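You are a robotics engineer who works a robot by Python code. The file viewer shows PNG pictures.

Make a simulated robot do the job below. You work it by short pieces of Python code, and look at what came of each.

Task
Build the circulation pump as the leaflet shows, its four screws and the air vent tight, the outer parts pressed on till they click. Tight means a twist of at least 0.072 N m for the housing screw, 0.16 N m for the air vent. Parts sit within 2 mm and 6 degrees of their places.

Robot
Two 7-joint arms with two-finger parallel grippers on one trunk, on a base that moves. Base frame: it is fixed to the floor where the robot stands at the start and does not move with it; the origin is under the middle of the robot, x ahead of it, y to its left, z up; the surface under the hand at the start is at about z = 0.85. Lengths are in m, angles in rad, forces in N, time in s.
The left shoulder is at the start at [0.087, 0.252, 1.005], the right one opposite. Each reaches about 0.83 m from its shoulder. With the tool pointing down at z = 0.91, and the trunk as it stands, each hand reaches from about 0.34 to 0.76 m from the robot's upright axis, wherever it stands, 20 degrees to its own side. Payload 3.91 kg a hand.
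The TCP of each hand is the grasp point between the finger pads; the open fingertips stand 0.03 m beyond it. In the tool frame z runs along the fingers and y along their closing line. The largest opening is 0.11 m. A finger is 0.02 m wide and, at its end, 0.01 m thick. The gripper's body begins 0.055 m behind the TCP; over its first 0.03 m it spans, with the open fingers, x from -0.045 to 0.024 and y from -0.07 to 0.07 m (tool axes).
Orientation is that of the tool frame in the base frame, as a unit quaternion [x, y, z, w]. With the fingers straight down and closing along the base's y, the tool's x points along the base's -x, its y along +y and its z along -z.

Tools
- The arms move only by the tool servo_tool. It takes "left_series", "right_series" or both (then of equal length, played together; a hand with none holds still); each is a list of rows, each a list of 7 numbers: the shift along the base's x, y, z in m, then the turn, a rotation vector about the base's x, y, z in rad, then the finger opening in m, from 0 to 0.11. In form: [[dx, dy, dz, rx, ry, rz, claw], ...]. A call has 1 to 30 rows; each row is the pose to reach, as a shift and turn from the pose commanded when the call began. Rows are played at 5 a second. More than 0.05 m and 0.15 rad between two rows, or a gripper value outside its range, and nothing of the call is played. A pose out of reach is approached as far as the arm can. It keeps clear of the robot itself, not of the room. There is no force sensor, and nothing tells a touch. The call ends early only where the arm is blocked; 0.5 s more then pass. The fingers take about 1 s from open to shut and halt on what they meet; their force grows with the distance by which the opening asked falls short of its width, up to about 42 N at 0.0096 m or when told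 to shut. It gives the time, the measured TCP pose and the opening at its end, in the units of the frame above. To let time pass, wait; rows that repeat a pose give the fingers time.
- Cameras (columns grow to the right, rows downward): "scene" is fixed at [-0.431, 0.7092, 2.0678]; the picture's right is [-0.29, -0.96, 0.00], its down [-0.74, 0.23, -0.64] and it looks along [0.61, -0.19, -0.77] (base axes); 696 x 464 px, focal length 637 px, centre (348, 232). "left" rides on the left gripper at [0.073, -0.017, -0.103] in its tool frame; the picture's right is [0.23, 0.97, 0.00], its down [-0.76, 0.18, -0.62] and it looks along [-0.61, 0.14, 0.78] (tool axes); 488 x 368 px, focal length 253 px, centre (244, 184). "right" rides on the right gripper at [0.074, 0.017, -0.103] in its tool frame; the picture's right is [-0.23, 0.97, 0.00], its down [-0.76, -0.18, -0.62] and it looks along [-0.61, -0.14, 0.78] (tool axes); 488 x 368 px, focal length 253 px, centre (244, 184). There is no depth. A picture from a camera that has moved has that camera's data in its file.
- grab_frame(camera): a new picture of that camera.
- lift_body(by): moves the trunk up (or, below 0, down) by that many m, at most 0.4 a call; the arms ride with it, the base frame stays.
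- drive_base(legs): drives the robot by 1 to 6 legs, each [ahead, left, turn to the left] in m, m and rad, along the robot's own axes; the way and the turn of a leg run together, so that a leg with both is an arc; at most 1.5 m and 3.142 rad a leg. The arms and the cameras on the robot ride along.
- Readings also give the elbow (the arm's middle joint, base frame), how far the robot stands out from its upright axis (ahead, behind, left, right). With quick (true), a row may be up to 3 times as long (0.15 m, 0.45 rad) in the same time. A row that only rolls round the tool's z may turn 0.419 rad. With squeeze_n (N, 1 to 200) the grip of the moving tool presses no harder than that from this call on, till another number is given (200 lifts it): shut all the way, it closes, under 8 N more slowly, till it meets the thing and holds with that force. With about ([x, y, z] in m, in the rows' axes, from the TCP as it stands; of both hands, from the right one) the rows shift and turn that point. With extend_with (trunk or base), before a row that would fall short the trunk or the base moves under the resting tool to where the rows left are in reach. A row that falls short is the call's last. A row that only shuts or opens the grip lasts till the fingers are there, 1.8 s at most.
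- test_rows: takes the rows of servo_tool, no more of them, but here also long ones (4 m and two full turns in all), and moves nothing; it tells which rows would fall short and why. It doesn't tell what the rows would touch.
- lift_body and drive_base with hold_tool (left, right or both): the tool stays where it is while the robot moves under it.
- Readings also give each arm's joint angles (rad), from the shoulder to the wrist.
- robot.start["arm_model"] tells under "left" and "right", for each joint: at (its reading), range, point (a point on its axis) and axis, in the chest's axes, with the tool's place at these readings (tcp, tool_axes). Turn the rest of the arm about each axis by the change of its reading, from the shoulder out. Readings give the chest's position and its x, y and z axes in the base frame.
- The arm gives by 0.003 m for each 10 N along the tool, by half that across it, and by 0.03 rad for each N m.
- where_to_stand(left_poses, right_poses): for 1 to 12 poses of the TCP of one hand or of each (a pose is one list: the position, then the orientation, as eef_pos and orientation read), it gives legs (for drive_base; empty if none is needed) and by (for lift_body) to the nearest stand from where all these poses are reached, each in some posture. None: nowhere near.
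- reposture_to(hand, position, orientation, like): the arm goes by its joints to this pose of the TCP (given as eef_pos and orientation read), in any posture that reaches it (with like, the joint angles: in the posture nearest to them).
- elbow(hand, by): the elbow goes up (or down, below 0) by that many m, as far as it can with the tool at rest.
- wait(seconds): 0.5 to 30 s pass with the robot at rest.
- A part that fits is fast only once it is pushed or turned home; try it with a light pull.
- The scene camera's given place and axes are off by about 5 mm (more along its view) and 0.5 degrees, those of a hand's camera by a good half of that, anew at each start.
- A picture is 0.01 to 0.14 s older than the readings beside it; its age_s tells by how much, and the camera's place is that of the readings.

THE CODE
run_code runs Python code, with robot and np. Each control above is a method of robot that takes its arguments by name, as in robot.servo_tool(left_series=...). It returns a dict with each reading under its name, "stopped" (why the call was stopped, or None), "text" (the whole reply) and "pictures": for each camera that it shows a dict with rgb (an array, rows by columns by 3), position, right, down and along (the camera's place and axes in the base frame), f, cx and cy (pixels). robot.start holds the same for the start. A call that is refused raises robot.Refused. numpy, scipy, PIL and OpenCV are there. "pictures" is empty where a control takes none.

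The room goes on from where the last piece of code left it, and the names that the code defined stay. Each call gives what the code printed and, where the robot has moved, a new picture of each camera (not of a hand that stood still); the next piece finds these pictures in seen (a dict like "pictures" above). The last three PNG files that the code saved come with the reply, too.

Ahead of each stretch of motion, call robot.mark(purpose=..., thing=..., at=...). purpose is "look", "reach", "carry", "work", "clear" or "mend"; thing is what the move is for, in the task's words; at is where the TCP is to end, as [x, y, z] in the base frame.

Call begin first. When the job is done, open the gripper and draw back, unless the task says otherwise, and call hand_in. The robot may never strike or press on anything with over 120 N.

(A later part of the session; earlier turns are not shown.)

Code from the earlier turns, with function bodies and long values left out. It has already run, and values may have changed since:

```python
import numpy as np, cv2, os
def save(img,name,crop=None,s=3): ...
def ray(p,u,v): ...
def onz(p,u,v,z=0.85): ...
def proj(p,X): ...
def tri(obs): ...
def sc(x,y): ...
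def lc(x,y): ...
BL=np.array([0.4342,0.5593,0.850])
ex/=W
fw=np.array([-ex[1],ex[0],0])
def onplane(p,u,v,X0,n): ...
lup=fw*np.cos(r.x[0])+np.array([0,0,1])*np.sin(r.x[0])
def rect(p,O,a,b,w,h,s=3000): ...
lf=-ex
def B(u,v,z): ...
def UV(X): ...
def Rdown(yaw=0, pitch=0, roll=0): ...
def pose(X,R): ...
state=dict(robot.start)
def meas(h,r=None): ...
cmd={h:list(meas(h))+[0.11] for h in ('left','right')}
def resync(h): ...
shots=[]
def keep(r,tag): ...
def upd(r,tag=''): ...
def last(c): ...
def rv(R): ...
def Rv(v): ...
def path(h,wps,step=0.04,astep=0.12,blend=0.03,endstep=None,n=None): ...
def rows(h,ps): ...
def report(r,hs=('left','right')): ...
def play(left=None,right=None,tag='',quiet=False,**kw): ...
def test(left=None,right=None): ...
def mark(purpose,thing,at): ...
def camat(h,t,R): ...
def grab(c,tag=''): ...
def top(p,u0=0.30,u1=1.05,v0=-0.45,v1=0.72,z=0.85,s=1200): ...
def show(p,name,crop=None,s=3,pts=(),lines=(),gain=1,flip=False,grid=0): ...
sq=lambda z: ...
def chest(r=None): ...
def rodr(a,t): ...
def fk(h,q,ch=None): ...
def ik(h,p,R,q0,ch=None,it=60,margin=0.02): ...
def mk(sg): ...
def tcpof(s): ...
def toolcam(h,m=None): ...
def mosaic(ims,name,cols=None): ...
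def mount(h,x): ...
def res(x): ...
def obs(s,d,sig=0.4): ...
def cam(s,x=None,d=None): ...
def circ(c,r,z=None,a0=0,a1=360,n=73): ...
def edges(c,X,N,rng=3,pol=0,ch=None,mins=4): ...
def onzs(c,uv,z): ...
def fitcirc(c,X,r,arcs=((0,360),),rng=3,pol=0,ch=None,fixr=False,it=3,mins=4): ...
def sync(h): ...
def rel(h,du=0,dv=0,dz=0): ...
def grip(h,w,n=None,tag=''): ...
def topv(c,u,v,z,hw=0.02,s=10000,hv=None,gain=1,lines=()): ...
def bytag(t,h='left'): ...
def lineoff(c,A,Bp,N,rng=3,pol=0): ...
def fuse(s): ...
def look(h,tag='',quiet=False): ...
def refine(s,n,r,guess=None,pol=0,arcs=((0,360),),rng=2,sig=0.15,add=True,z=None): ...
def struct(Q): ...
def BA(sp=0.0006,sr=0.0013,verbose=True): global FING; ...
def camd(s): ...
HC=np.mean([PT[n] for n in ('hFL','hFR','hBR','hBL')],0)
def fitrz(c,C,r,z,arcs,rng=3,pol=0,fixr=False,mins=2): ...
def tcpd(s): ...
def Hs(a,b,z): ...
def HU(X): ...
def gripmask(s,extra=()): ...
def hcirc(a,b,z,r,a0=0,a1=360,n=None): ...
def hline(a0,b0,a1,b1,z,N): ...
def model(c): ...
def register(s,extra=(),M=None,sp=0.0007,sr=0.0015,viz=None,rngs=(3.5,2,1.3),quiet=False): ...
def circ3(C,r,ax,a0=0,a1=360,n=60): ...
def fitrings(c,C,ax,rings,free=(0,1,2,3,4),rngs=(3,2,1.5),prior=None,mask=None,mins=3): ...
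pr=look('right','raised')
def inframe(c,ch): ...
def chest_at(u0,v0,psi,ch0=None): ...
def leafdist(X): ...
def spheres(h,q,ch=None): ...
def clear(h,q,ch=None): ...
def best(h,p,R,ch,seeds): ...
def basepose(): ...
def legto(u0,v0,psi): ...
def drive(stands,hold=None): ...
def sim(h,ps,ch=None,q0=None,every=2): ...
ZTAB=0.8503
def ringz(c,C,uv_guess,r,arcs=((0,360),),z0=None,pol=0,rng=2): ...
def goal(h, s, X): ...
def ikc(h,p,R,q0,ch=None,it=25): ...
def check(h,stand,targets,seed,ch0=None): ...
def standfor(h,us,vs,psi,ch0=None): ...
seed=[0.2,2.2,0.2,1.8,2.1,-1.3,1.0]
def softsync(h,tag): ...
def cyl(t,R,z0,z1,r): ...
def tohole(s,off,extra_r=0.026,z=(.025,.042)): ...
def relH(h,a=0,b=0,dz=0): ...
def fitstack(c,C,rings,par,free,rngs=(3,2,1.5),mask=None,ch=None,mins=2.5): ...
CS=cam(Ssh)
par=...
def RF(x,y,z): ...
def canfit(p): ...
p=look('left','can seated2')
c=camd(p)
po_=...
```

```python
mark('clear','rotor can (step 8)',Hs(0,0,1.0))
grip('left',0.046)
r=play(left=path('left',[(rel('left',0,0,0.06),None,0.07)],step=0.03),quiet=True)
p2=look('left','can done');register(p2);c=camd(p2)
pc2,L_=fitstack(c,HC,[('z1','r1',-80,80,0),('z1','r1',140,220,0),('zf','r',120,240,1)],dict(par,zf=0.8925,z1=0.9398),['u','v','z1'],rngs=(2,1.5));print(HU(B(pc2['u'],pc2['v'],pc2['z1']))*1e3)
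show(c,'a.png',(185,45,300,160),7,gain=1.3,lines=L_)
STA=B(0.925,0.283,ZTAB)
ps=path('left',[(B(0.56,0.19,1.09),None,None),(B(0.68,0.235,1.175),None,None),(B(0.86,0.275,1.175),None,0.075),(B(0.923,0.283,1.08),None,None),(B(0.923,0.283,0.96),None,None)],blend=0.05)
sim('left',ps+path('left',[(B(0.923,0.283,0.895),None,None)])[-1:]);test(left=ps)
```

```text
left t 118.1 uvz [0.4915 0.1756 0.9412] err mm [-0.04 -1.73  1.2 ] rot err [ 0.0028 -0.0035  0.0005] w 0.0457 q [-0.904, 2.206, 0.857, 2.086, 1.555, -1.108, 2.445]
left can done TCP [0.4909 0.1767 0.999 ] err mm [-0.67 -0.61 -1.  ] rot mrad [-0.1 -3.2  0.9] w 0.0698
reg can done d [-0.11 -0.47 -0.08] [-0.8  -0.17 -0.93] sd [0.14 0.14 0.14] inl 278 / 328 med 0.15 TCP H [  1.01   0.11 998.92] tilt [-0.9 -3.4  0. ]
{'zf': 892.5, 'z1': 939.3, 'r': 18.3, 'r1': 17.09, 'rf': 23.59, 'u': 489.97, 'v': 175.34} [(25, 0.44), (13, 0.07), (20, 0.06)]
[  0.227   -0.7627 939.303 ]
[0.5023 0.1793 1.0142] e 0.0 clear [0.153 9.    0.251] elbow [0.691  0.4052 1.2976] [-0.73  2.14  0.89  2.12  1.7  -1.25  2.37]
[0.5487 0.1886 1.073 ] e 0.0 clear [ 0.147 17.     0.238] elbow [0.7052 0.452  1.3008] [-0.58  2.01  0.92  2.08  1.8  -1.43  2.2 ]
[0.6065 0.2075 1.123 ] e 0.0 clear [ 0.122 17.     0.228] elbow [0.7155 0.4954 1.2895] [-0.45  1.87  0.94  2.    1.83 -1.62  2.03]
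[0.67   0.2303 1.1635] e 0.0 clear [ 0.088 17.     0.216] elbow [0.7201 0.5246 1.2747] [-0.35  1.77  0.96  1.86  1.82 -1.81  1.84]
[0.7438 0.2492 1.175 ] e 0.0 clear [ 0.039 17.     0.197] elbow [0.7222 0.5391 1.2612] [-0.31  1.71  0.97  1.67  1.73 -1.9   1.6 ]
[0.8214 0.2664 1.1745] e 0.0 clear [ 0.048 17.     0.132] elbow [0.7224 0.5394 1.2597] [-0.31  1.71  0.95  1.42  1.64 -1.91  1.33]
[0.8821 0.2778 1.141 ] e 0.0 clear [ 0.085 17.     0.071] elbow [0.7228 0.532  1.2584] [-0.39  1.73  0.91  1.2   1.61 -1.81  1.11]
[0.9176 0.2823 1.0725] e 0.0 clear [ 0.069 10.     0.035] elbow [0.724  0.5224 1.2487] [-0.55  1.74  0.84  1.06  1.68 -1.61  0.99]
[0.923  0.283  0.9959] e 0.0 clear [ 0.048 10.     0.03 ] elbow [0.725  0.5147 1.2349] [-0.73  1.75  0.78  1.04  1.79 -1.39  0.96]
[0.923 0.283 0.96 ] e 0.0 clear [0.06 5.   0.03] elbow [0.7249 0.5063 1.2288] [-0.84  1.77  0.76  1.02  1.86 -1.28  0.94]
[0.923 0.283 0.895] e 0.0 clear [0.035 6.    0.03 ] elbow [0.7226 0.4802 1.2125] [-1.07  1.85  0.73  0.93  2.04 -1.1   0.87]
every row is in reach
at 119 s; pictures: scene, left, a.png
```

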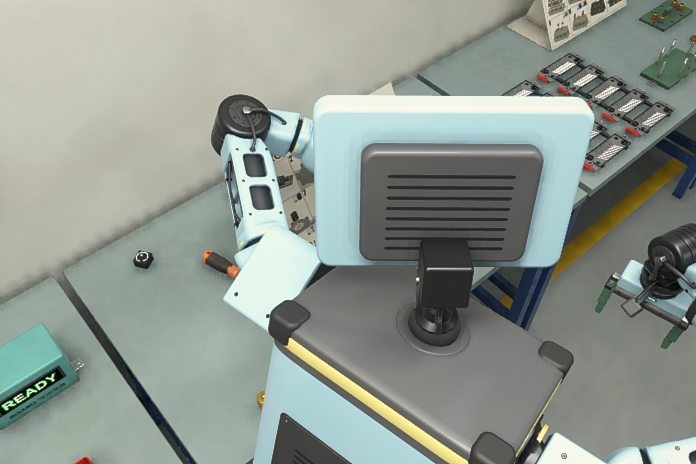

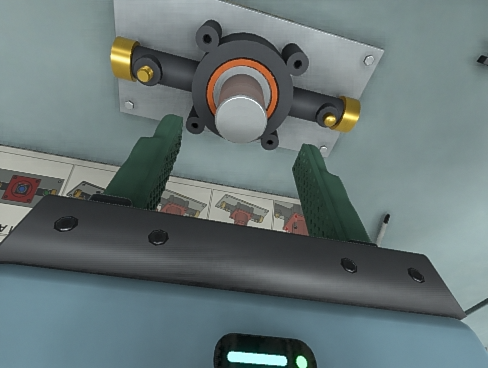

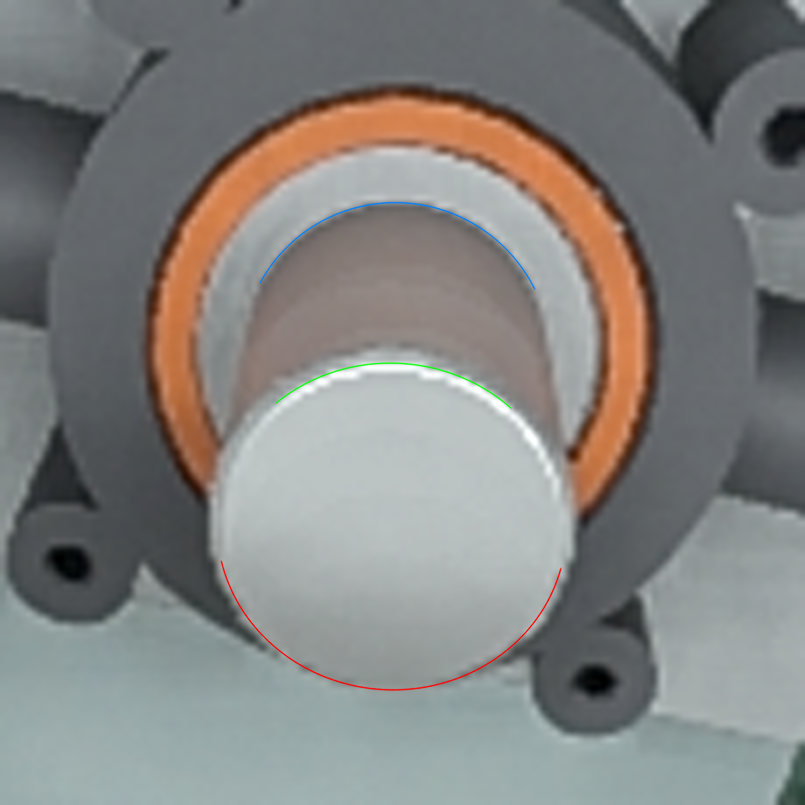

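```python
mark('reach','stator (step 9)',STA+[0,0,0.042])
r=play(left=ps,squeeze_n=200);print(UV(state['left_elbow']),clear('left',state['left_joint angles']))
p=look('left','stator pre');c=cam(p);uv=proj(c,STA+[0,0,.02])
par,L_=fitstack(c,STA,[('z1','r',-90,90,-1),('z1','ri',100,260,1),('z0','r',130,230,-1)],dict(z0=ZTAB,z1=0.8885,r=0.026,ri=0.0195),['u','v','r','z1','ri'],rngs=(5,3,1.5),ch=(1,0,-1))
show(c,'a.png',(uv[0]-50,uv[1]-55,uv[0]+50,uv[1]+55),9,grid=10,gain=1.2,lines=L_)
```

```text
left t 123.4 uvz [0.9235 0.2817 0.9591] err mm [ 0.47 -1.28 -0.9 ] rot err [0.002  0.0004 0.0024] w 0.0748 q [-0.768, 1.78, 0.682, 1.016, 1.88, -1.279, 0.932]
[0.7246 0.5011 1.2309] (np.float64(0.06063679728138799), 5, np.float64(0.02809447156093374))
left stator pre TCP [0.9229 0.2813 0.9589] err mm [-0.11 -1.66 -1.05] rot mrad [ 1.3 -0.1 -0.3] w 0.0748
{'z0': 850.3, 'z1': 887.16, 'r': 26.91, 'ri': 20.41, 'u': 925.41, 'v': 285.55} [(30, 0.07), (26, 0.03), (16, 0.05)]
at 123 s; pictures: scene, left, a.png
```

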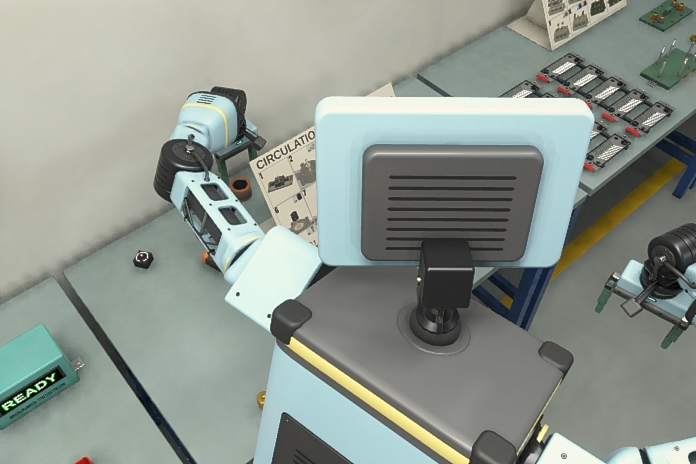

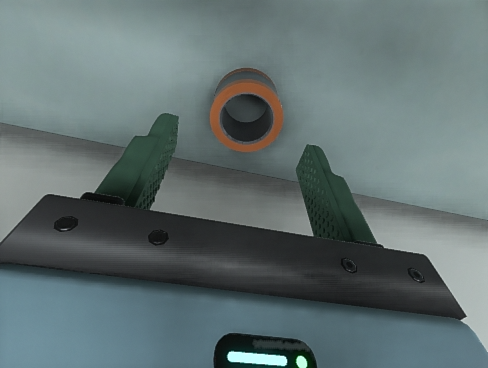

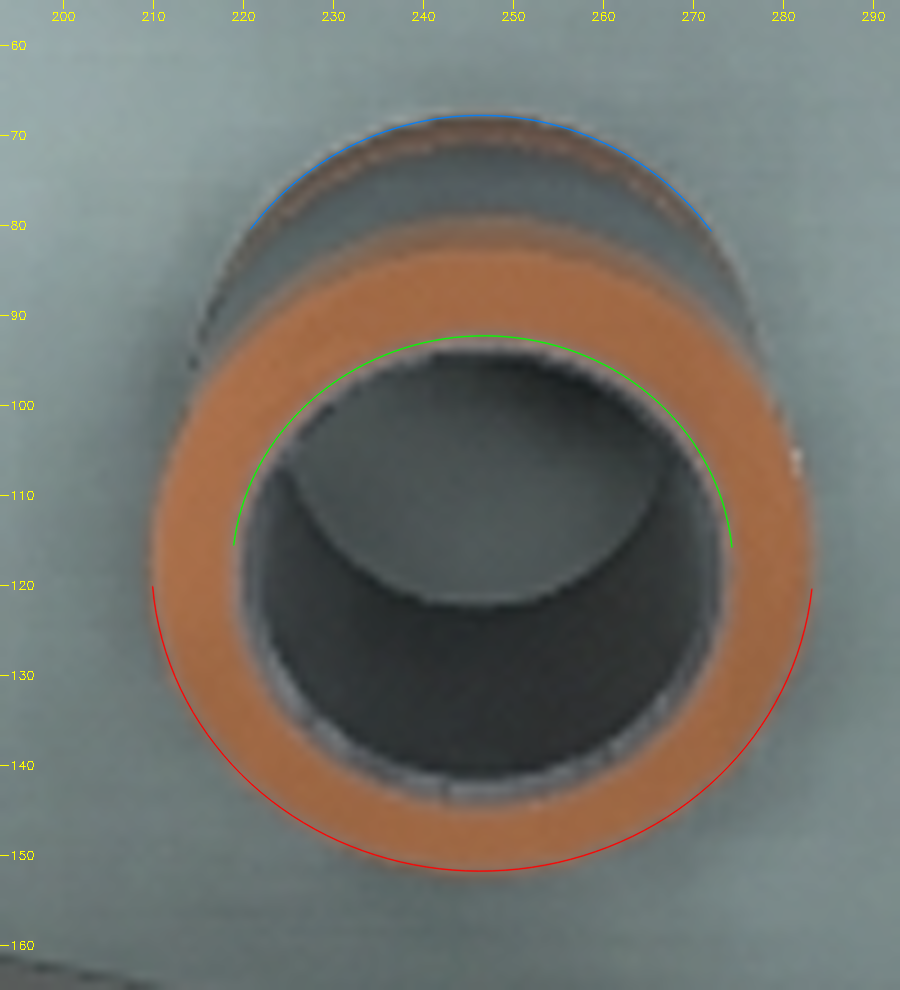

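```python
g=goal('left',p,B(par['u'],par['v'],ZTAB+0.036));mark('reach','stator (step 9)',g)
ps=path('left',[(g+[0,0,0.045],None,0.068),(g,None,None)],step=0.025,endstep=0.006);test(left=ps)
r=play(left=ps,quiet=True);print(UV(state['left_elbow']),clear('left',state['left_joint angles']))
grip('left',0.0,22)
p=look('left','stator gripped');c=cam(p);t,R=tcpd(p)
rgS=[('z1','r',-45,45,-1),('z1','ri',0,354,1),('z0','r',140,220,-1)]
pa,L_=fitstack(c,t,rgS,par,['u','v','z1'],rngs=(5,3,1.5),ch=(1,0,-1));offS=R.T@(B(pa['u'],pa['v'],ZTAB)-t);print(offS)
show(c,'a.png',(175,85,310,220),7,gain=1.3,lines=L_)
```

```text
every row is in reach
[0.7167 0.4694 1.2171] (np.float64(0.03431366158493319), 6, np.float64(0.02708338453234209))
left t 125.9 uvz [0.9256 0.285  0.8884] err mm [ 0.05 -2.26  1.05] rot err [0.002  0.0004 0.0024] w 0.0537 q [-1.018, 1.888, 0.569, 0.909, 2.166, -1.047, 0.82]
left stator gripped TCP [0.9257 0.286  0.8879] err mm [ 0.23 -1.2   0.52] rot mrad [ 2.1 -0.2 -0.9] w 0.0537
{'z0': 850.3, 'z1': 887.5, 'r': 26.91, 'ri': 20.41, 'u': 926.44, 'v': 286.1} [(15, 0.02), (59, 0.05), (13, 0.05)]
[-0.0007  0.      0.0376]
at 126 s; pictures: scene, left, a.png
```

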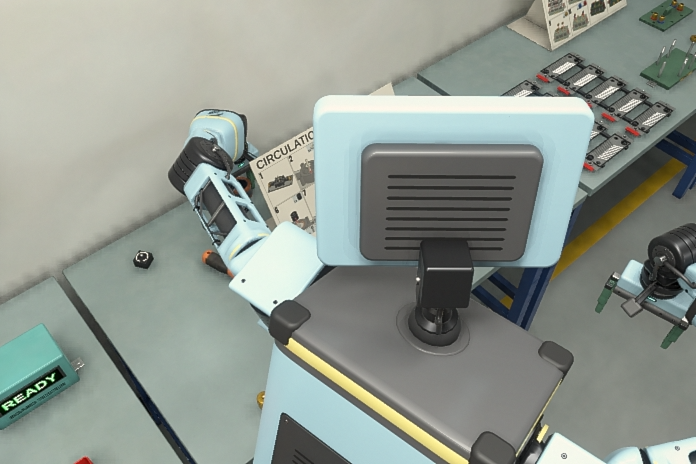

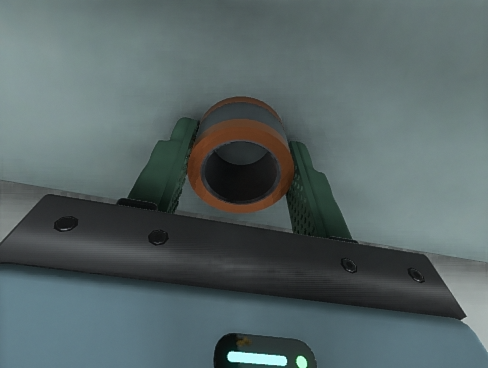

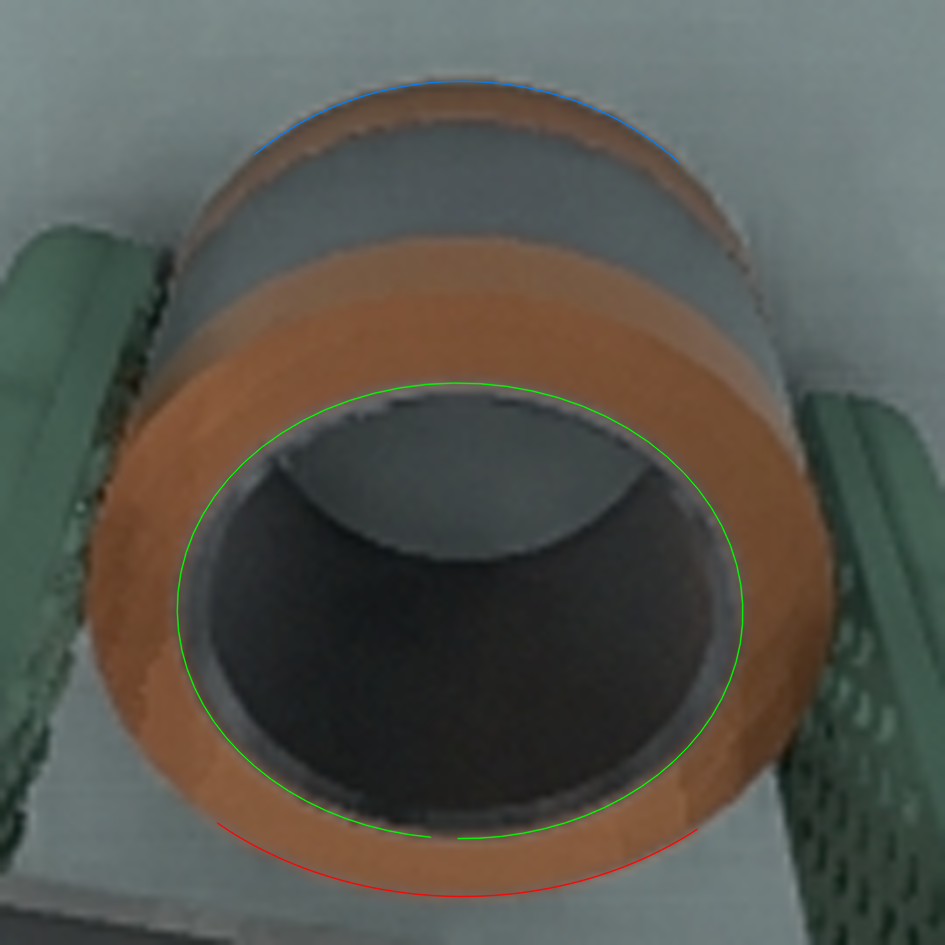

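```python
mark('carry','stator (step 9)',Hs(0,0,0.931))
ps=path('left',[(rel('left',0,0,0.19),None,None),(B(0.87,0.275,1.185),None,None),(B(0.68,0.235,1.185),None,None),(B(0.55,0.19,1.09),None,None),(Hs(-0.0012,0.0008,1.025),None,None),(Hs(-0.0012,0.0008,0.982),None,None)],blend=0.04,endstep=0.005)
r=test(left=ps)
r=play(left=ps)
def stafit(p):
    t,R=register(p,extra=[cyl(p['_t'],p['_R'],0,.04,.029)]);c=camd(p)
    pc=dict(par,z0=t[2]-offS[2],z1=t[2]-offS[2]+pa['z1']-ZTAB)
    pa2,L_=fitstack(c,t+R@offS,rgS[:2],pc,['u','v'],rngs=(3,2,1.5),ch=(1,0,-1));X=B(pa2['u'],pa2['v'],pa2['z1']);X=X+R[:,2]*(pa['z1']-ZTAB);print(R.T@(X-t),HU(X)*1e3,'cmd',HU(cmd['left'][0])*1e3)
    return t,R,X,L_
if not r['stopped']:
    p=look('left','stator over');t,R,X,L_=stafit(p)
    show(camd(p),'a.png',(175,70,310,220),6,gain=1.3,lines=L_)
```

```text
every row is in reach
left t 131.1 uvz [0.4901 0.1788 0.983 ] err mm [1.55 1.88 1.  ] rot err [0.002  0.0004 0.0024] w 0.0539 q [-0.599, 2.302, 0.623, 2.129, 1.745, -1.005, 2.4]
left stator over TCP [0.4892 0.1776 0.9831] err mm [0.62 0.69 1.08] rot mrad [2.6 0.6 0.4] w 0.0539
reg stator over d [ 0.6  -0.35 -0.58] [-1.08 -0.47 -1.51] sd [0.13 0.13 0.15] inl 198 / 223 med 0.14 TCP H [  0.02   1.15 982.49] tilt [ 1.5  0.1 -1.1]
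{'z0': 944.92, 'z1': 982.12, 'r': 26.91, 'ri': 20.41, 'u': 489.48, 'v': 177.08} [(15, 0.25), (59, 0.25)]
[ 0.0003 -0.0002  0.0376] [ -0.29     1.0246 944.9221] cmd [ -1.2   0.8 982. ]
at 131 s; pictures: scene, left, a.png
```

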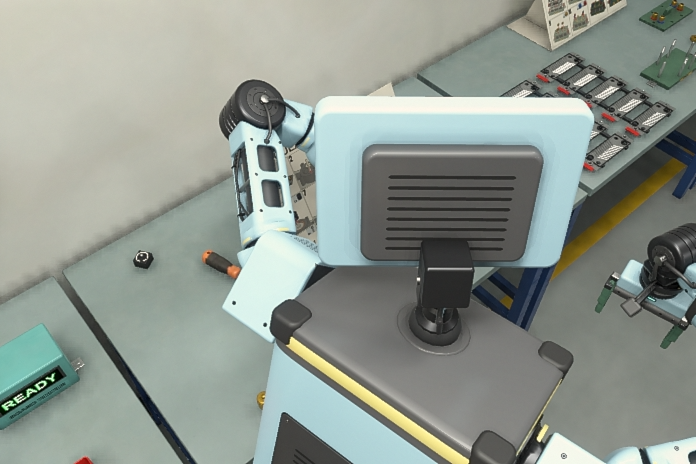

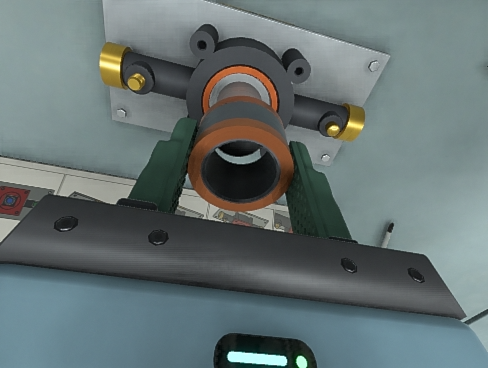

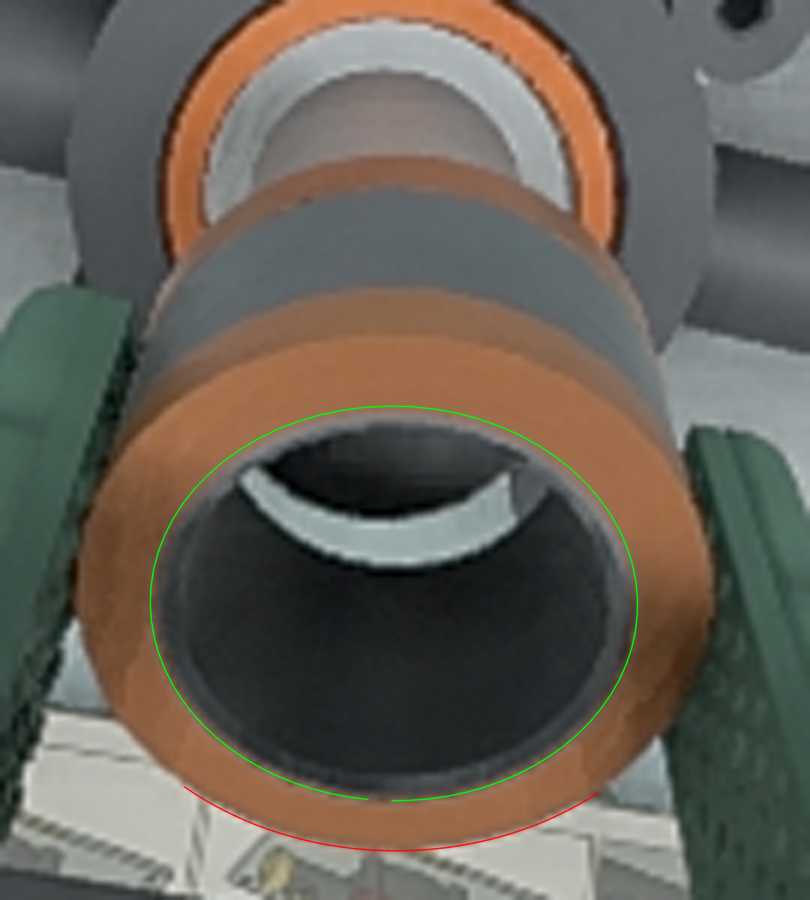

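```python
HS=pa['z1']-ZTAB
def stafit(p):
    t,R=register(p,extra=[cyl(p['_t'],p['_R'],0,.04,.029)]);c=camd(p)
    pc=dict(par,z1=t[2]-offS[2]+HS-0.0015)
    pa2,L_=fitstack(c,t+R@offS,rgS[:2],pc,['u','v','z1'],rngs=(3,2,1.5),ch=(1,0,-1));X=B(pa2['u'],pa2['v'],pa2['z1']);X=X+R[:,2]*HS;print(R.T@(X-t),HU(X)*1e3,'cmd',HU(cmd['left'][0])*1e3)
    return t,R,X,L_
t,R,X,L_=stafit(p)
show(camd(p),'a.png',(175,70,310,220),6,gain=1.3,lines=L_+[circ(X,.0269,None,120,240),circ(B(pc2['u'],pc2['v'],0.9393),.0172,None,-70,70)])
```

```text
reg stator over d [ 0.6  -0.35 -0.58] [-1.08 -0.47 -1.51] sd [0.13 0.13 0.15] inl 198 / 223 med 0.14 TCP H [  0.02   1.15 982.49] tilt [ 1.5  0.1 -1.1]
{'z0': 850.3, 'z1': 980.92, 'r': 26.91, 'ri': 20.41, 'u': 490.55, 'v': 177.34} [(15, 0.16), (59, 0.03)]
[-0.0008  0.0001  0.0388] [  0.7779   1.2946 943.7229] cmd [ -1.2   0.8 982. ]
at 131 s; pictures: a.png
```

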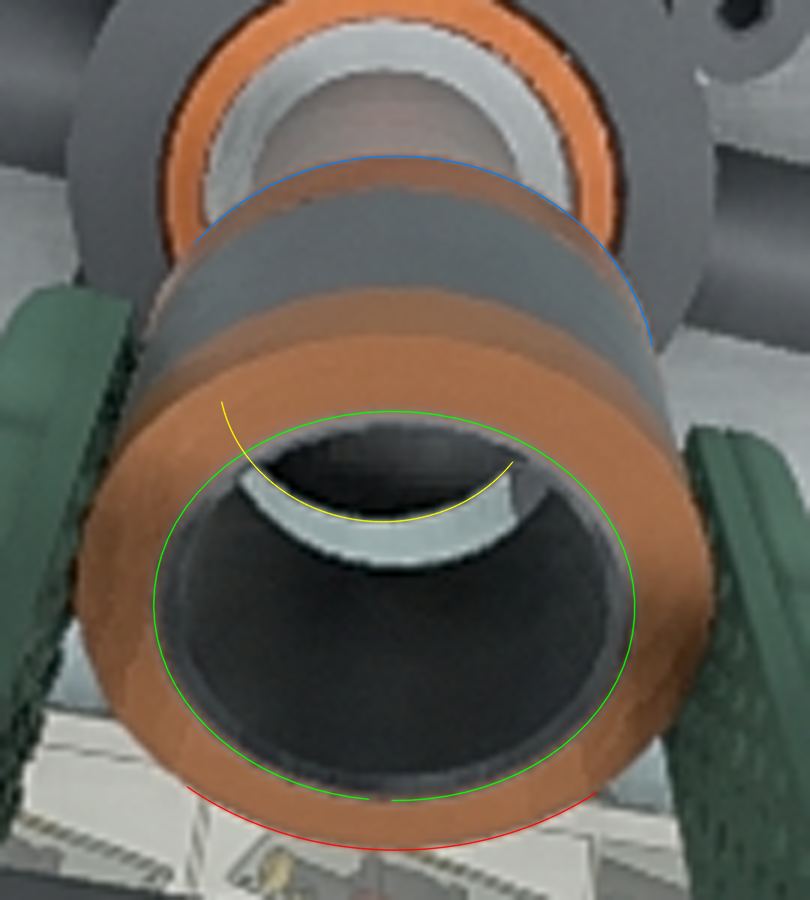

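```python
offS=R.T@(X-t)
r=play(left=path('left',[(relH('left',-0.0009,-0.0018,-0.003),None,None),(relH('left',-0.0009,-0.0018,-0.015),None,None)],step=0.004,endstep=0.004,blend=0.001),quiet=True)
p=look('left','stator on');t,R,X,L_=stafit(p)
if t[2]-cmd['left'][0][2]<0.002 and X[2]<0.932:
    r=play(left=path('left',[(relH('left',0,0,0.8925-X[2]),None,None)],step=0.01,endstep=0.003),quiet=True)
    p=look('left','stator seated');t,R,X,L_=stafit(p)
show(camd(p),'a.png',(175,70,310,220),6,gain=1.3,lines=L_)
```

```text
left stator on TCP [0.488  0.1747 0.968 ] err mm [ 0.34 -0.43  1.01] rot mrad [ 3.  -1.   0.3] w 0.0539
reg stator on d [ 0.61 -0.56 -1.11] [-0.97 -0.74 -1.15] sd [0.12 0.11 0.14] inl 189 / 222 med 0.15 TCP H [ -1.13  -1.98 966.9 ] tilt [ 2.  -1.7 -0.9]
{'z0': 850.3, 'z1': 965.4, 'r': 26.91, 'ri': 20.41, 'u': 489.32, 'v': 174.21} [(15, 0.13), (59, 0.03)]
[-0.0007  0.0001  0.0387] [ -0.3475  -1.8219 928.2036] cmd [ -2.1  -1.  967. ]
left stator seated TCP [0.4878 0.1748 0.933 ] err mm [ 0.11 -0.28  1.75] rot mrad [ 1.3 -1.9 -0.6] w 0.0539
reg stator seated d [ 0.03 -0.54 -0.69] [-0.5   0.64  0.44] sd [0.07 0.09 0.11] inl 178 / 215 med 0.17 TCP H [ -1.95  -1.82 932.35] tilt [ 0.8 -1.3 -0.2]
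{'z0': 850.3, 'z1': 931.18, 'r': 26.91, 'ri': 20.41, 'u': 488.33, 'v': 174.37} [(15, 0.22), (39, 0.04)]
[-0.0005  0.0001  0.0384] [ -1.357   -1.7178 893.9801] cmd [ -2.1     -1.     931.2964]
at 134 s; pictures: scene, left, a.png
```

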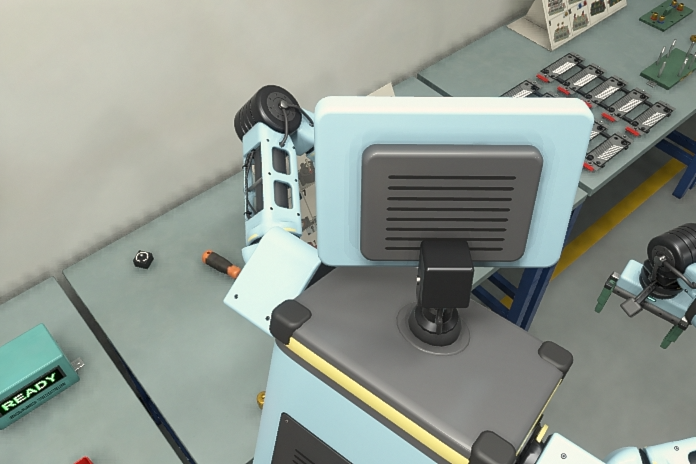

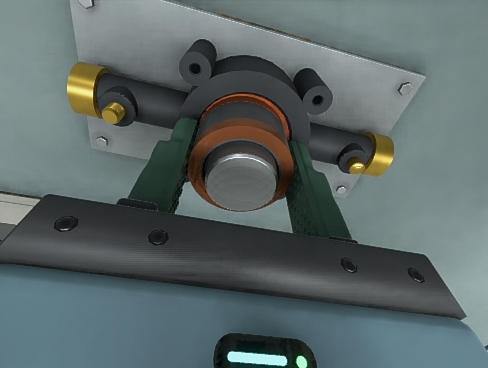

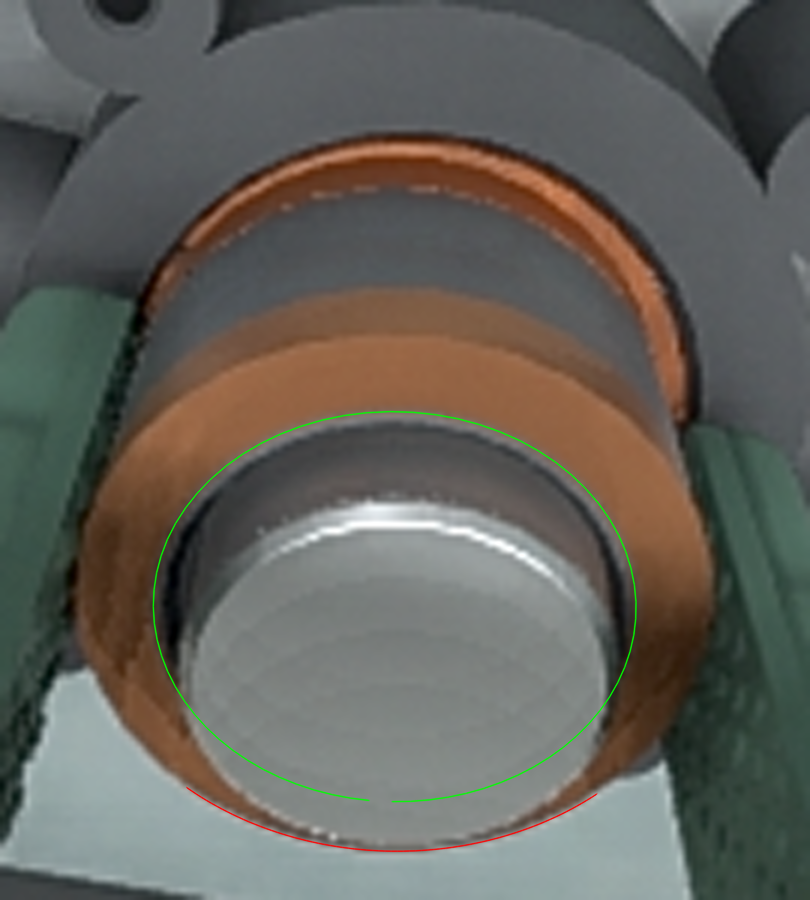

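```python
r=play(left=[(relH('left',0.0005,0.0008,0.0012),cmd['left'][1],0),(relH('left',0.001,0.0017,0.0018),cmd['left'][1],0),(relH('left',0.001,0.0017,0.0012),cmd['left'][1],0)],quiet=True)
p=look('left','stator centred');t,R,X,L_=stafit(p)
```

```text
left stator centred TCP [0.4875 0.1761 0.9336] err mm [-1.18 -0.75  1.06] rot mrad [ 2.3 -0.4 -2.9] w 0.0539
reg stator centred d [ 0.36 -0.67 -1.23] [-1.76  0.84  1.41] sd [0.07 0.1  0.11] inl 173 / 214 med 0.21 TCP H [ -1.9   -0.74 932.33] tilt [ 0.6  0.5 -1.5]
{'z0': 850.3, 'z1': 931.02, 'r': 26.91, 'ri': 20.41, 'u': 488.47, 'v': 175.42} [(15, 0.24), (39, 0.04)]
[-0.0006  0.      0.0385] [ -1.2928  -0.6747 893.8254] cmd [ -1.1      0.7    932.4964]
at 135 s; pictures: scene
```

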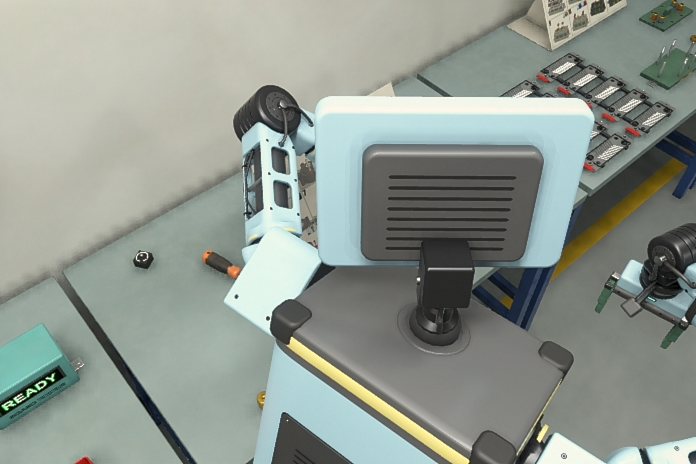

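```python
r=play(left=[(relH('left',0.0006,0.0003,0.0005),cmd['left'][1],0),(relH('left',0.0011,0.0006,0.0005),cmd['left'][1],0),(relH('left',0.0011,0.0006,0),cmd['left'][1],0)],quiet=True)
p=look('left','stator centred2');t,R,X,L_=stafit(p)
if np.hypot(HU(X)[0]+0.0004,HU(X)[1])<0.0009:
    mark('clear','stator (step 9)',Hs(0,0,1.0))
    grip('left',0.064)
    r=play(left=path('left',[(rel('left',0,0,0.07),None,None)],step=0.03),quiet=True)
    p2=look('left','stator done');register(p2);c=camd(p2)
    ps2,L_=fitstack(c,HC,[('z1','r',-80,80,-1),('z1','ri',100,260,1)],dict(par,z1=0.931),['u','v'],rngs=(2,1.5),ch=(1,0,-1));print(HU(B(ps2['u'],ps2['v'],ps2['z1']))*1e3)
    show(c,'a.png',(185,45,300,160),7,gain=1.3,lines=L_)
```

```text
left stator centred2 TCP [0.4896 0.1756 0.9331] err mm [-0.16 -1.76  0.65] rot mrad [ 2.7 -0.1 -1.7] w 0.0539
reg stator centred2 d [ 0.32 -0.08 -0.7 ] [-1.46  0.36  0.55] sd [0.08 0.09 0.11] inl 175 / 213 med 0.21 TCP H [  0.18  -0.53 932.45] tilt [ 1.2  0.3 -1.2]
{'z0': 850.3, 'z1': 931.02, 'r': 26.91, 'ri': 20.41, 'u': 490.6, 'v': 175.62} [(15, 0.2), (39, 0.04)]
[-0.0007  0.      0.0386] [  0.8417  -0.4275 893.8213] cmd [ -0.       1.3    932.4964]
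at 136 s; pictures: scene
```

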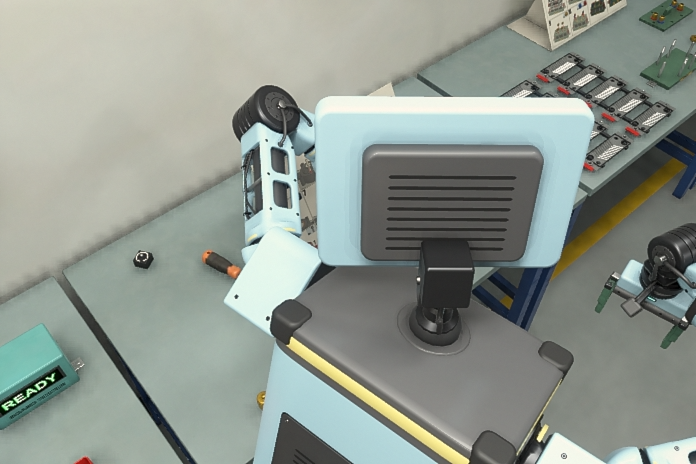

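```python
r=play(left=[(relH('left',-0.0004,0.0001,0.0006),cmd['left'][1],0),(relH('left',-0.0008,0.0002,0.0002),cmd['left'][1],0)],quiet=True)
mark('clear','stator (step 9)',Hs(0,0,1.0))
grip('left',0.064)
r=play(left=path('left',[(rel('left',0,0,0.07),None,None)],step=0.03),quiet=True)
p2=look('left','stator done');register(p2);c=camd(p2)
ps2,L_=fitstack(c,HC,[('z1','r',-80,80,-1),('z1','ri',100,260,1)],dict(par,z1=0.931),['u','v'],rngs=(2,1.5),ch=(1,0,-1));print(HU(B(ps2['u'],ps2['v'],ps2['z1']))*1e3)
ps3,L2=fitstack(c,HC,[('z1','r1',-80,80,0),('z1','r1',140,220,0)],dict(r1=0.0171,z1=0.9396),['u','v'],rngs=(2,1.5));print(HU(B(ps3['u'],ps3['v'],ps3['z1']))*1e3)
show(c,'a.png',(185,45,300,170),7,gain=1.3,lines=L_+L2)
```

```text
left t 136.7 uvz [0.4884 0.1765 0.9323] err mm [-0.55 -1.13 -0.4 ] rot err [ 0.0039  0.0008 -0.0015] w 0.0635 q [-0.719, 2.347, 0.586, 2.094, 1.641, -0.897, 2.456]
left stator done TCP [0.4892 0.1778 1.0029] err mm [0.24 0.14 0.24] rot mrad [ 2.6 -0.  -1.3] w 0.0635
reg stator done d [-0.44 -0.79 -0.39] [-1.47 -0.17 -0.8 ] sd [0.15 0.15 0.15] inl 266 / 305 med 0.17 TCP H [  -0.99    0.84 1002.55] tilt [ 1.1 -0.2 -2.1]
{'z0': 850.3, 'z1': 931.0, 'r': 26.91, 'ri': 20.41, 'u': 490.16, 'v': 176.25} [(26, 0.11), (26, 0.08)]
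[  0.4012   0.1494 931.    ]
{'r1': 17.1, 'z1': 939.6, 'u': 490.69, 'v': 175.82} [(26, 0.27), (12, 0.1)]
[  0.9397  -0.2808 939.6   ]
at 138 s; pictures: scene, left, a.png
```

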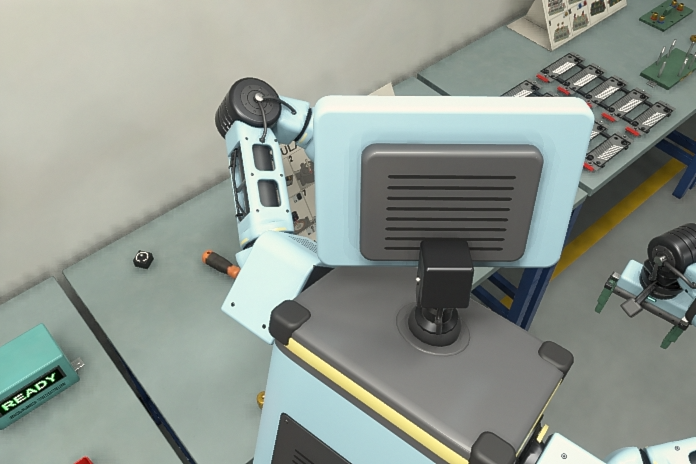

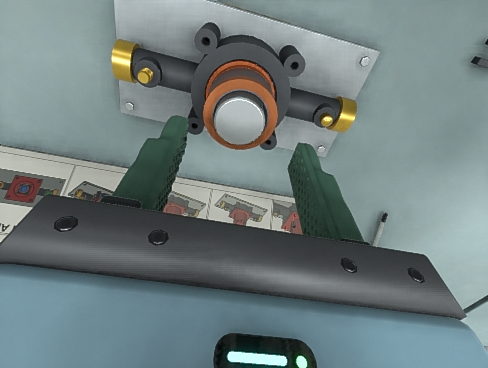

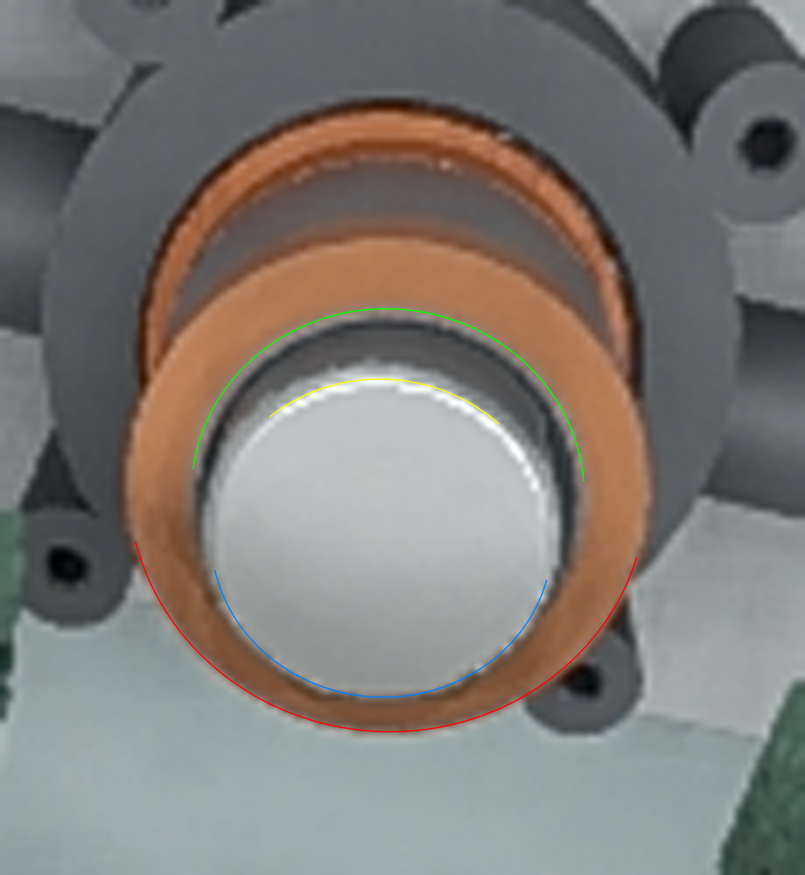

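```python
cR0=cam(shots[1]);assert shots[1]['cam']=='right';cRr=cam(pr)
cor=[tri([(cR0,*a),(cRr,*b)]+([(CS,*s)] if s else []))for a,b,s in ((lc(677,559),(257.8,126.3),sc(1033,296)),(lc(791,535),(229,133),sc(1116,271)),(lc(652,472),(263.7,151.2),sc(991,235)))]
for X,e in cor: print(UV(X),e)
RC=[onz(cRr,*uv,0.853) for uv in ((257.8,126.3),(229,133),(263.7,151.2))];RED=(RC[1]+RC[2])/2;print('red',UV(RED),np.linalg.norm(RC[0]-RC[1]),np.linalg.norm(RC[0]-RC[2]),np.degrees(np.arctan2((RC[2]-RC[0])@lf,(RC[2]-RC[0])@fw)),np.degrees(np.arctan2((RC[0]-RC[1])@lf,(RC[0]-RC[1])@fw)))
SCR=[tri([(cR0,*lc(*a)),(CS,*b)]) for a,b in (((632,1062),(474.2,241.8)),((697,1010),(484.5,234.3)),((757,958),(493.9,227.3)),((813,911),(503.3,220.2)))]
for X,e in SCR: print('screw',UV(X),e)
seedR=state['right_joint angles']
TC=[('red',RED+[0,0,.045],-20),('red hi',RED+[0,0,.12],-20),('H hi',Hs(0,0,1.03),0),('H lo',Hs(0,0,.94),0),('s1',B(.417,-.038,.89),0),('s4',B(.417,-.145,.89),0),('s4 hi',B(.417,-.145,.96),0),('knob',B(.385,.012,.885),0),('drive',Hs(.035,.035,1.10),0),('drive2',Hs(-.035,-.035,1.10),0)]
for st in ((0.12,-0.11,-15),(0.13,-0.11,-8)):
    s3=standfor('right',*st);check('right',s3,TC,seedR);check('left',s3,[('driver',B(.755,.45,.885),15),('driver hi',B(.755,.45,1.0),15),('vent',B(.42,.585,.9),0)],seed)
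```

```text
[ 0.655  -0.2333  0.8479] [array([ 0.31, -0.24]), array([-0.31,  0.02]), array([-0.08, -0.17])]
[ 0.6213 -0.3119  0.852 ] [array([0.73, 0.15]), array([0.13, 0.44]), array([0.76, 0.53])]
[ 0.741  -0.269   0.8444] [array([-0.18, -0.88]), array([0.14, 0.15]), array([-0.01, -0.59])]
red [ 0.6773 -0.2885  0.853 ] 0.08647929630208896 0.08909638681257319 -23.107645096919192 67.21716764788853
screw [ 0.4149 -0.0437  0.8622] [array([0.79, 0.61]), array([0.51, 0.24])]
screw [ 0.4136 -0.0797  0.8634] [array([0.81, 0.56]), array([0.53, 0.22])]
screw [ 0.4143 -0.1168  0.8604] [array([0.91, 0.54]), array([0.6 , 0.22])]
screw [ 0.4144 -0.1535  0.8593] [array([1.1 , 0.56]), array([0.72, 0.21])]
[  0.15    0.144 -15.   ] shoulder [ 0.12   -0.11    1.2129] corner u 0.235
  red       e 0.0 [ 1.75  0.49 -1.77  0.94 -1.51  1.3  -2.6 ] margin 0.4 7 d 0.598 elbow [ 0.38 -0.31  1.17] clr [ 0.136 12.     0.262]
  red hi    e 0.0 [ 1.89  0.53 -1.79  1.03 -1.45  1.4  -2.57] margin 0.43 7 d 0.587 elbow [ 0.37 -0.33  1.21] clr [ 0.139 12.     0.262]
  H hi      e 0.0 [ 2.07 -0.12 -1.71  1.7  -1.4   1.39 -1.61] margin 0.28 2 d 0.468 elbow [ 0.45 -0.13  1.27] clr [ 0.177 17.     0.455]
  H lo      e 0.0 [ 1.81 -0.13 -1.76  1.67 -1.65  1.4  -1.59] margin 0.27 2 d 0.475 elbow [ 0.45 -0.13  1.19] clr [ 0.131 17.     0.453]
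  s1        e 0.0 [ 1.76  0.54 -1.93  2.24 -1.92  1.32 -1.64] margin 0.27 4 d 0.333 elbow [ 0.37 -0.33  1.17] clr [ 0.184 17.     0.528]
  s4        e 0.0 [ 1.73  0.9  -1.89  2.26 -1.92  1.31 -1.98] margin 0.25 4 d 0.327 elbow [ 0.27 -0.4   1.17] clr [ 0.193 17.     0.531]
  s4 hi     e 0.0 [ 1.94  0.93 -1.87  2.34 -1.72  1.37 -1.98] margin 0.17 4 d 0.306 elbow [ 0.27 -0.41  1.22] clr [ 0.213 17.     0.531]
  knob      e 0.0 [ 1.74  0.38 -1.95  2.28 -1.96  1.33 -1.43] margin 0.23 4 d 0.323 elbow [ 0.4  -0.29  1.16] clr [ 0.215 17.     0.525]
  drive     e 0.0 [ 2.21 -0.24 -1.65  1.43 -1.23  1.46 -1.77] margin 0.17 2 d 0.522 elbow [ 0.44 -0.08  1.31] clr [ 0.181 17.     0.427]
  drive2    e 0.0 [ 2.26  0.   -1.65  1.88 -1.22  1.39 -1.57] margin 0.41 2 d 0.425 elbow [ 0.43 -0.16  1.34] clr [ 0.242 17.     0.486]
[  0.15    0.144 -15.   ] shoulder [0.2504 0.3768 1.2129] corner u 0.235
  driver    e 0.0 [-0.93  2.3   0.52  1.4   2.02 -0.86  0.79] margin 0.22 1 d 0.528 elbow [0.53 0.55 1.26] clr [ 0.053 10.     0.195]
  driver hi e 0.0 [-0.7   2.19  0.63  1.5   1.95 -1.16  0.83] margin 0.38 2 d 0.51 elbow [0.5  0.58 1.3 ] clr [ 0.046 13.     0.195]
  vent      e 0.0 [ 0.82  2.09 -1.44  2.38  1.26 -0.67  0.74] margin 0.14 4 d 0.295 elbow [0.27 0.69 1.34] clr [ 0.277 13.     0.536]
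[ 0.129  0.146 -8.   ] shoulder [ 0.13   -0.11    1.2129] corner u 0.196
  red       e 0.0 [ 1.76  0.65 -1.77  1.01 -1.51  1.29 -2.57] margin 0.43 7 d 0.589 elbow [ 0.38 -0.32  1.17] clr [ 0.136 12.     0.262]
  red hi    e 0.0 [ 1.9   0.69 -1.79  1.1  -1.46  1.4  -2.54] margin 0.46 7 d 0.578 elbow [ 0.38 -0.34  1.21] clr [ 0.139 12.     0.262]
  H hi      e 0.0 [ 2.09 -0.   -1.74  1.74 -1.39  1.37 -1.58] margin 0.4 2 d 0.46 elbow [ 0.46 -0.13  1.28] clr [ 0.177 17.     0.452]
  H lo      e 0.0 [ 1.86 -0.01 -1.8   1.7  -1.62  1.35 -1.56] margin 0.39 2 d 0.467 elbow [ 0.46 -0.12  1.2 ] clr [ 0.131 17.     0.45 ]
  s1        e 0.0 [ 1.75  0.67 -1.92  2.27 -1.93  1.32 -1.61] margin 0.24 4 d 0.324 elbow [ 0.38 -0.33  1.17] clr [ 0.184 17.     0.525]
  s4        e 0.0 [ 1.71  1.04 -1.87  2.3  -1.94  1.3  -1.96] margin 0.22 4 d 0.318 elbow [ 0.28 -0.41  1.17] clr [ 0.193 17.     0.531]
  s4 hi     e 0.0 [ 1.92  1.07 -1.86  2.38 -1.74  1.38 -1.97] margin 0.14 4 d 0.296 elbow [ 0.27 -0.41  1.21] clr [ 0.213 17.     0.531]
  knob      e 0.0 [ 1.74  0.5  -1.95  2.31 -1.97  1.34 -1.39] margin 0.2 4 d 0.314 elbow [ 0.41 -0.28  1.16] clr [ 0.215 17.     0.516]
  drive     e 0.0 [ 2.21 -0.11 -1.69  1.47 -1.22  1.45 -1.74] margin 0.29 2 d 0.515 elbow [ 0.45 -0.09  1.32] clr [ 0.181 17.     0.427]
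  drive2    e 0.0 [ 2.26  0.12 -1.68  1.92 -1.23  1.39 -1.54] margin 0.52 2 d 0.417 elbow [ 0.44 -0.16  1.34] clr [ 0.242 17.     0.483]
[ 0.129  0.146 -8.   ] shoulder [0.2001 0.3891 1.2129] corner u 0.196
  driver    e 0.0 [-1.1   2.51  0.71  1.12  2.1  -0.97  0.66] margin 0.05 1 d 0.575 elbow [0.5  0.53 1.24] clr [ 0.053 10.     0.194]
  driver hi e 0.0 [-0.92  2.41  0.85  1.22  2.   -1.22  0.72] margin 0.15 2 d 0.559 elbow [0.48 0.56 1.28] clr [ 0.046 13.     0.195]
  vent      e 0.0 [ 0.62  1.91 -1.04  2.29  1.35 -0.84  0.72] margin 0.22 4 d 0.319 elbow [0.23 0.71 1.3 ] clr [ 0.277 13.     0.536]
at 138 s; pictures: none, as the robot has not moved
```

```python
def leafpanel(s,a0,b0,a1,b1,sc_=9000,gain=1.2):
    a=rect(camd(s),BL+ex*a0+lup*b1,ex,-lup,a1-a0,b1-b0,sc_);return (255*(a/255.)**(1/gain)).astype(np.uint8)
mosaic([leafpanel(bytag('standB'),0.33,0.015,0.41,0.075),leafpanel(bytag('bush done'),0.33,0.015,0.41,0.075),leafpanel(bytag('leaflet'),0.33,0.015,0.41,0.075),leafpanel(bytag('standB'),0.25,0.015,0.33,0.075)],'a.png',2)
mosaic([leafpanel(bytag('standA'),0.005,0.005,0.25,0.095,6000),leafpanel(bytag('can over') if 0 else [s for s in shots if s['tag']=='can over' and s['cam']=='left'][0],0.005,0.005,0.25,0.095,6000)],'b.png',1)
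mosaic([topv(cam(bytag('can pre')),0.895,0.587,0.87,0.035,9000,gain=1.8),topv(cR0,0.677,-0.288,0.903,0.035,9000,gain=1.1)],'c.png')
```

```text
at 138 s; pictures: a.png, b.png, c.png
```

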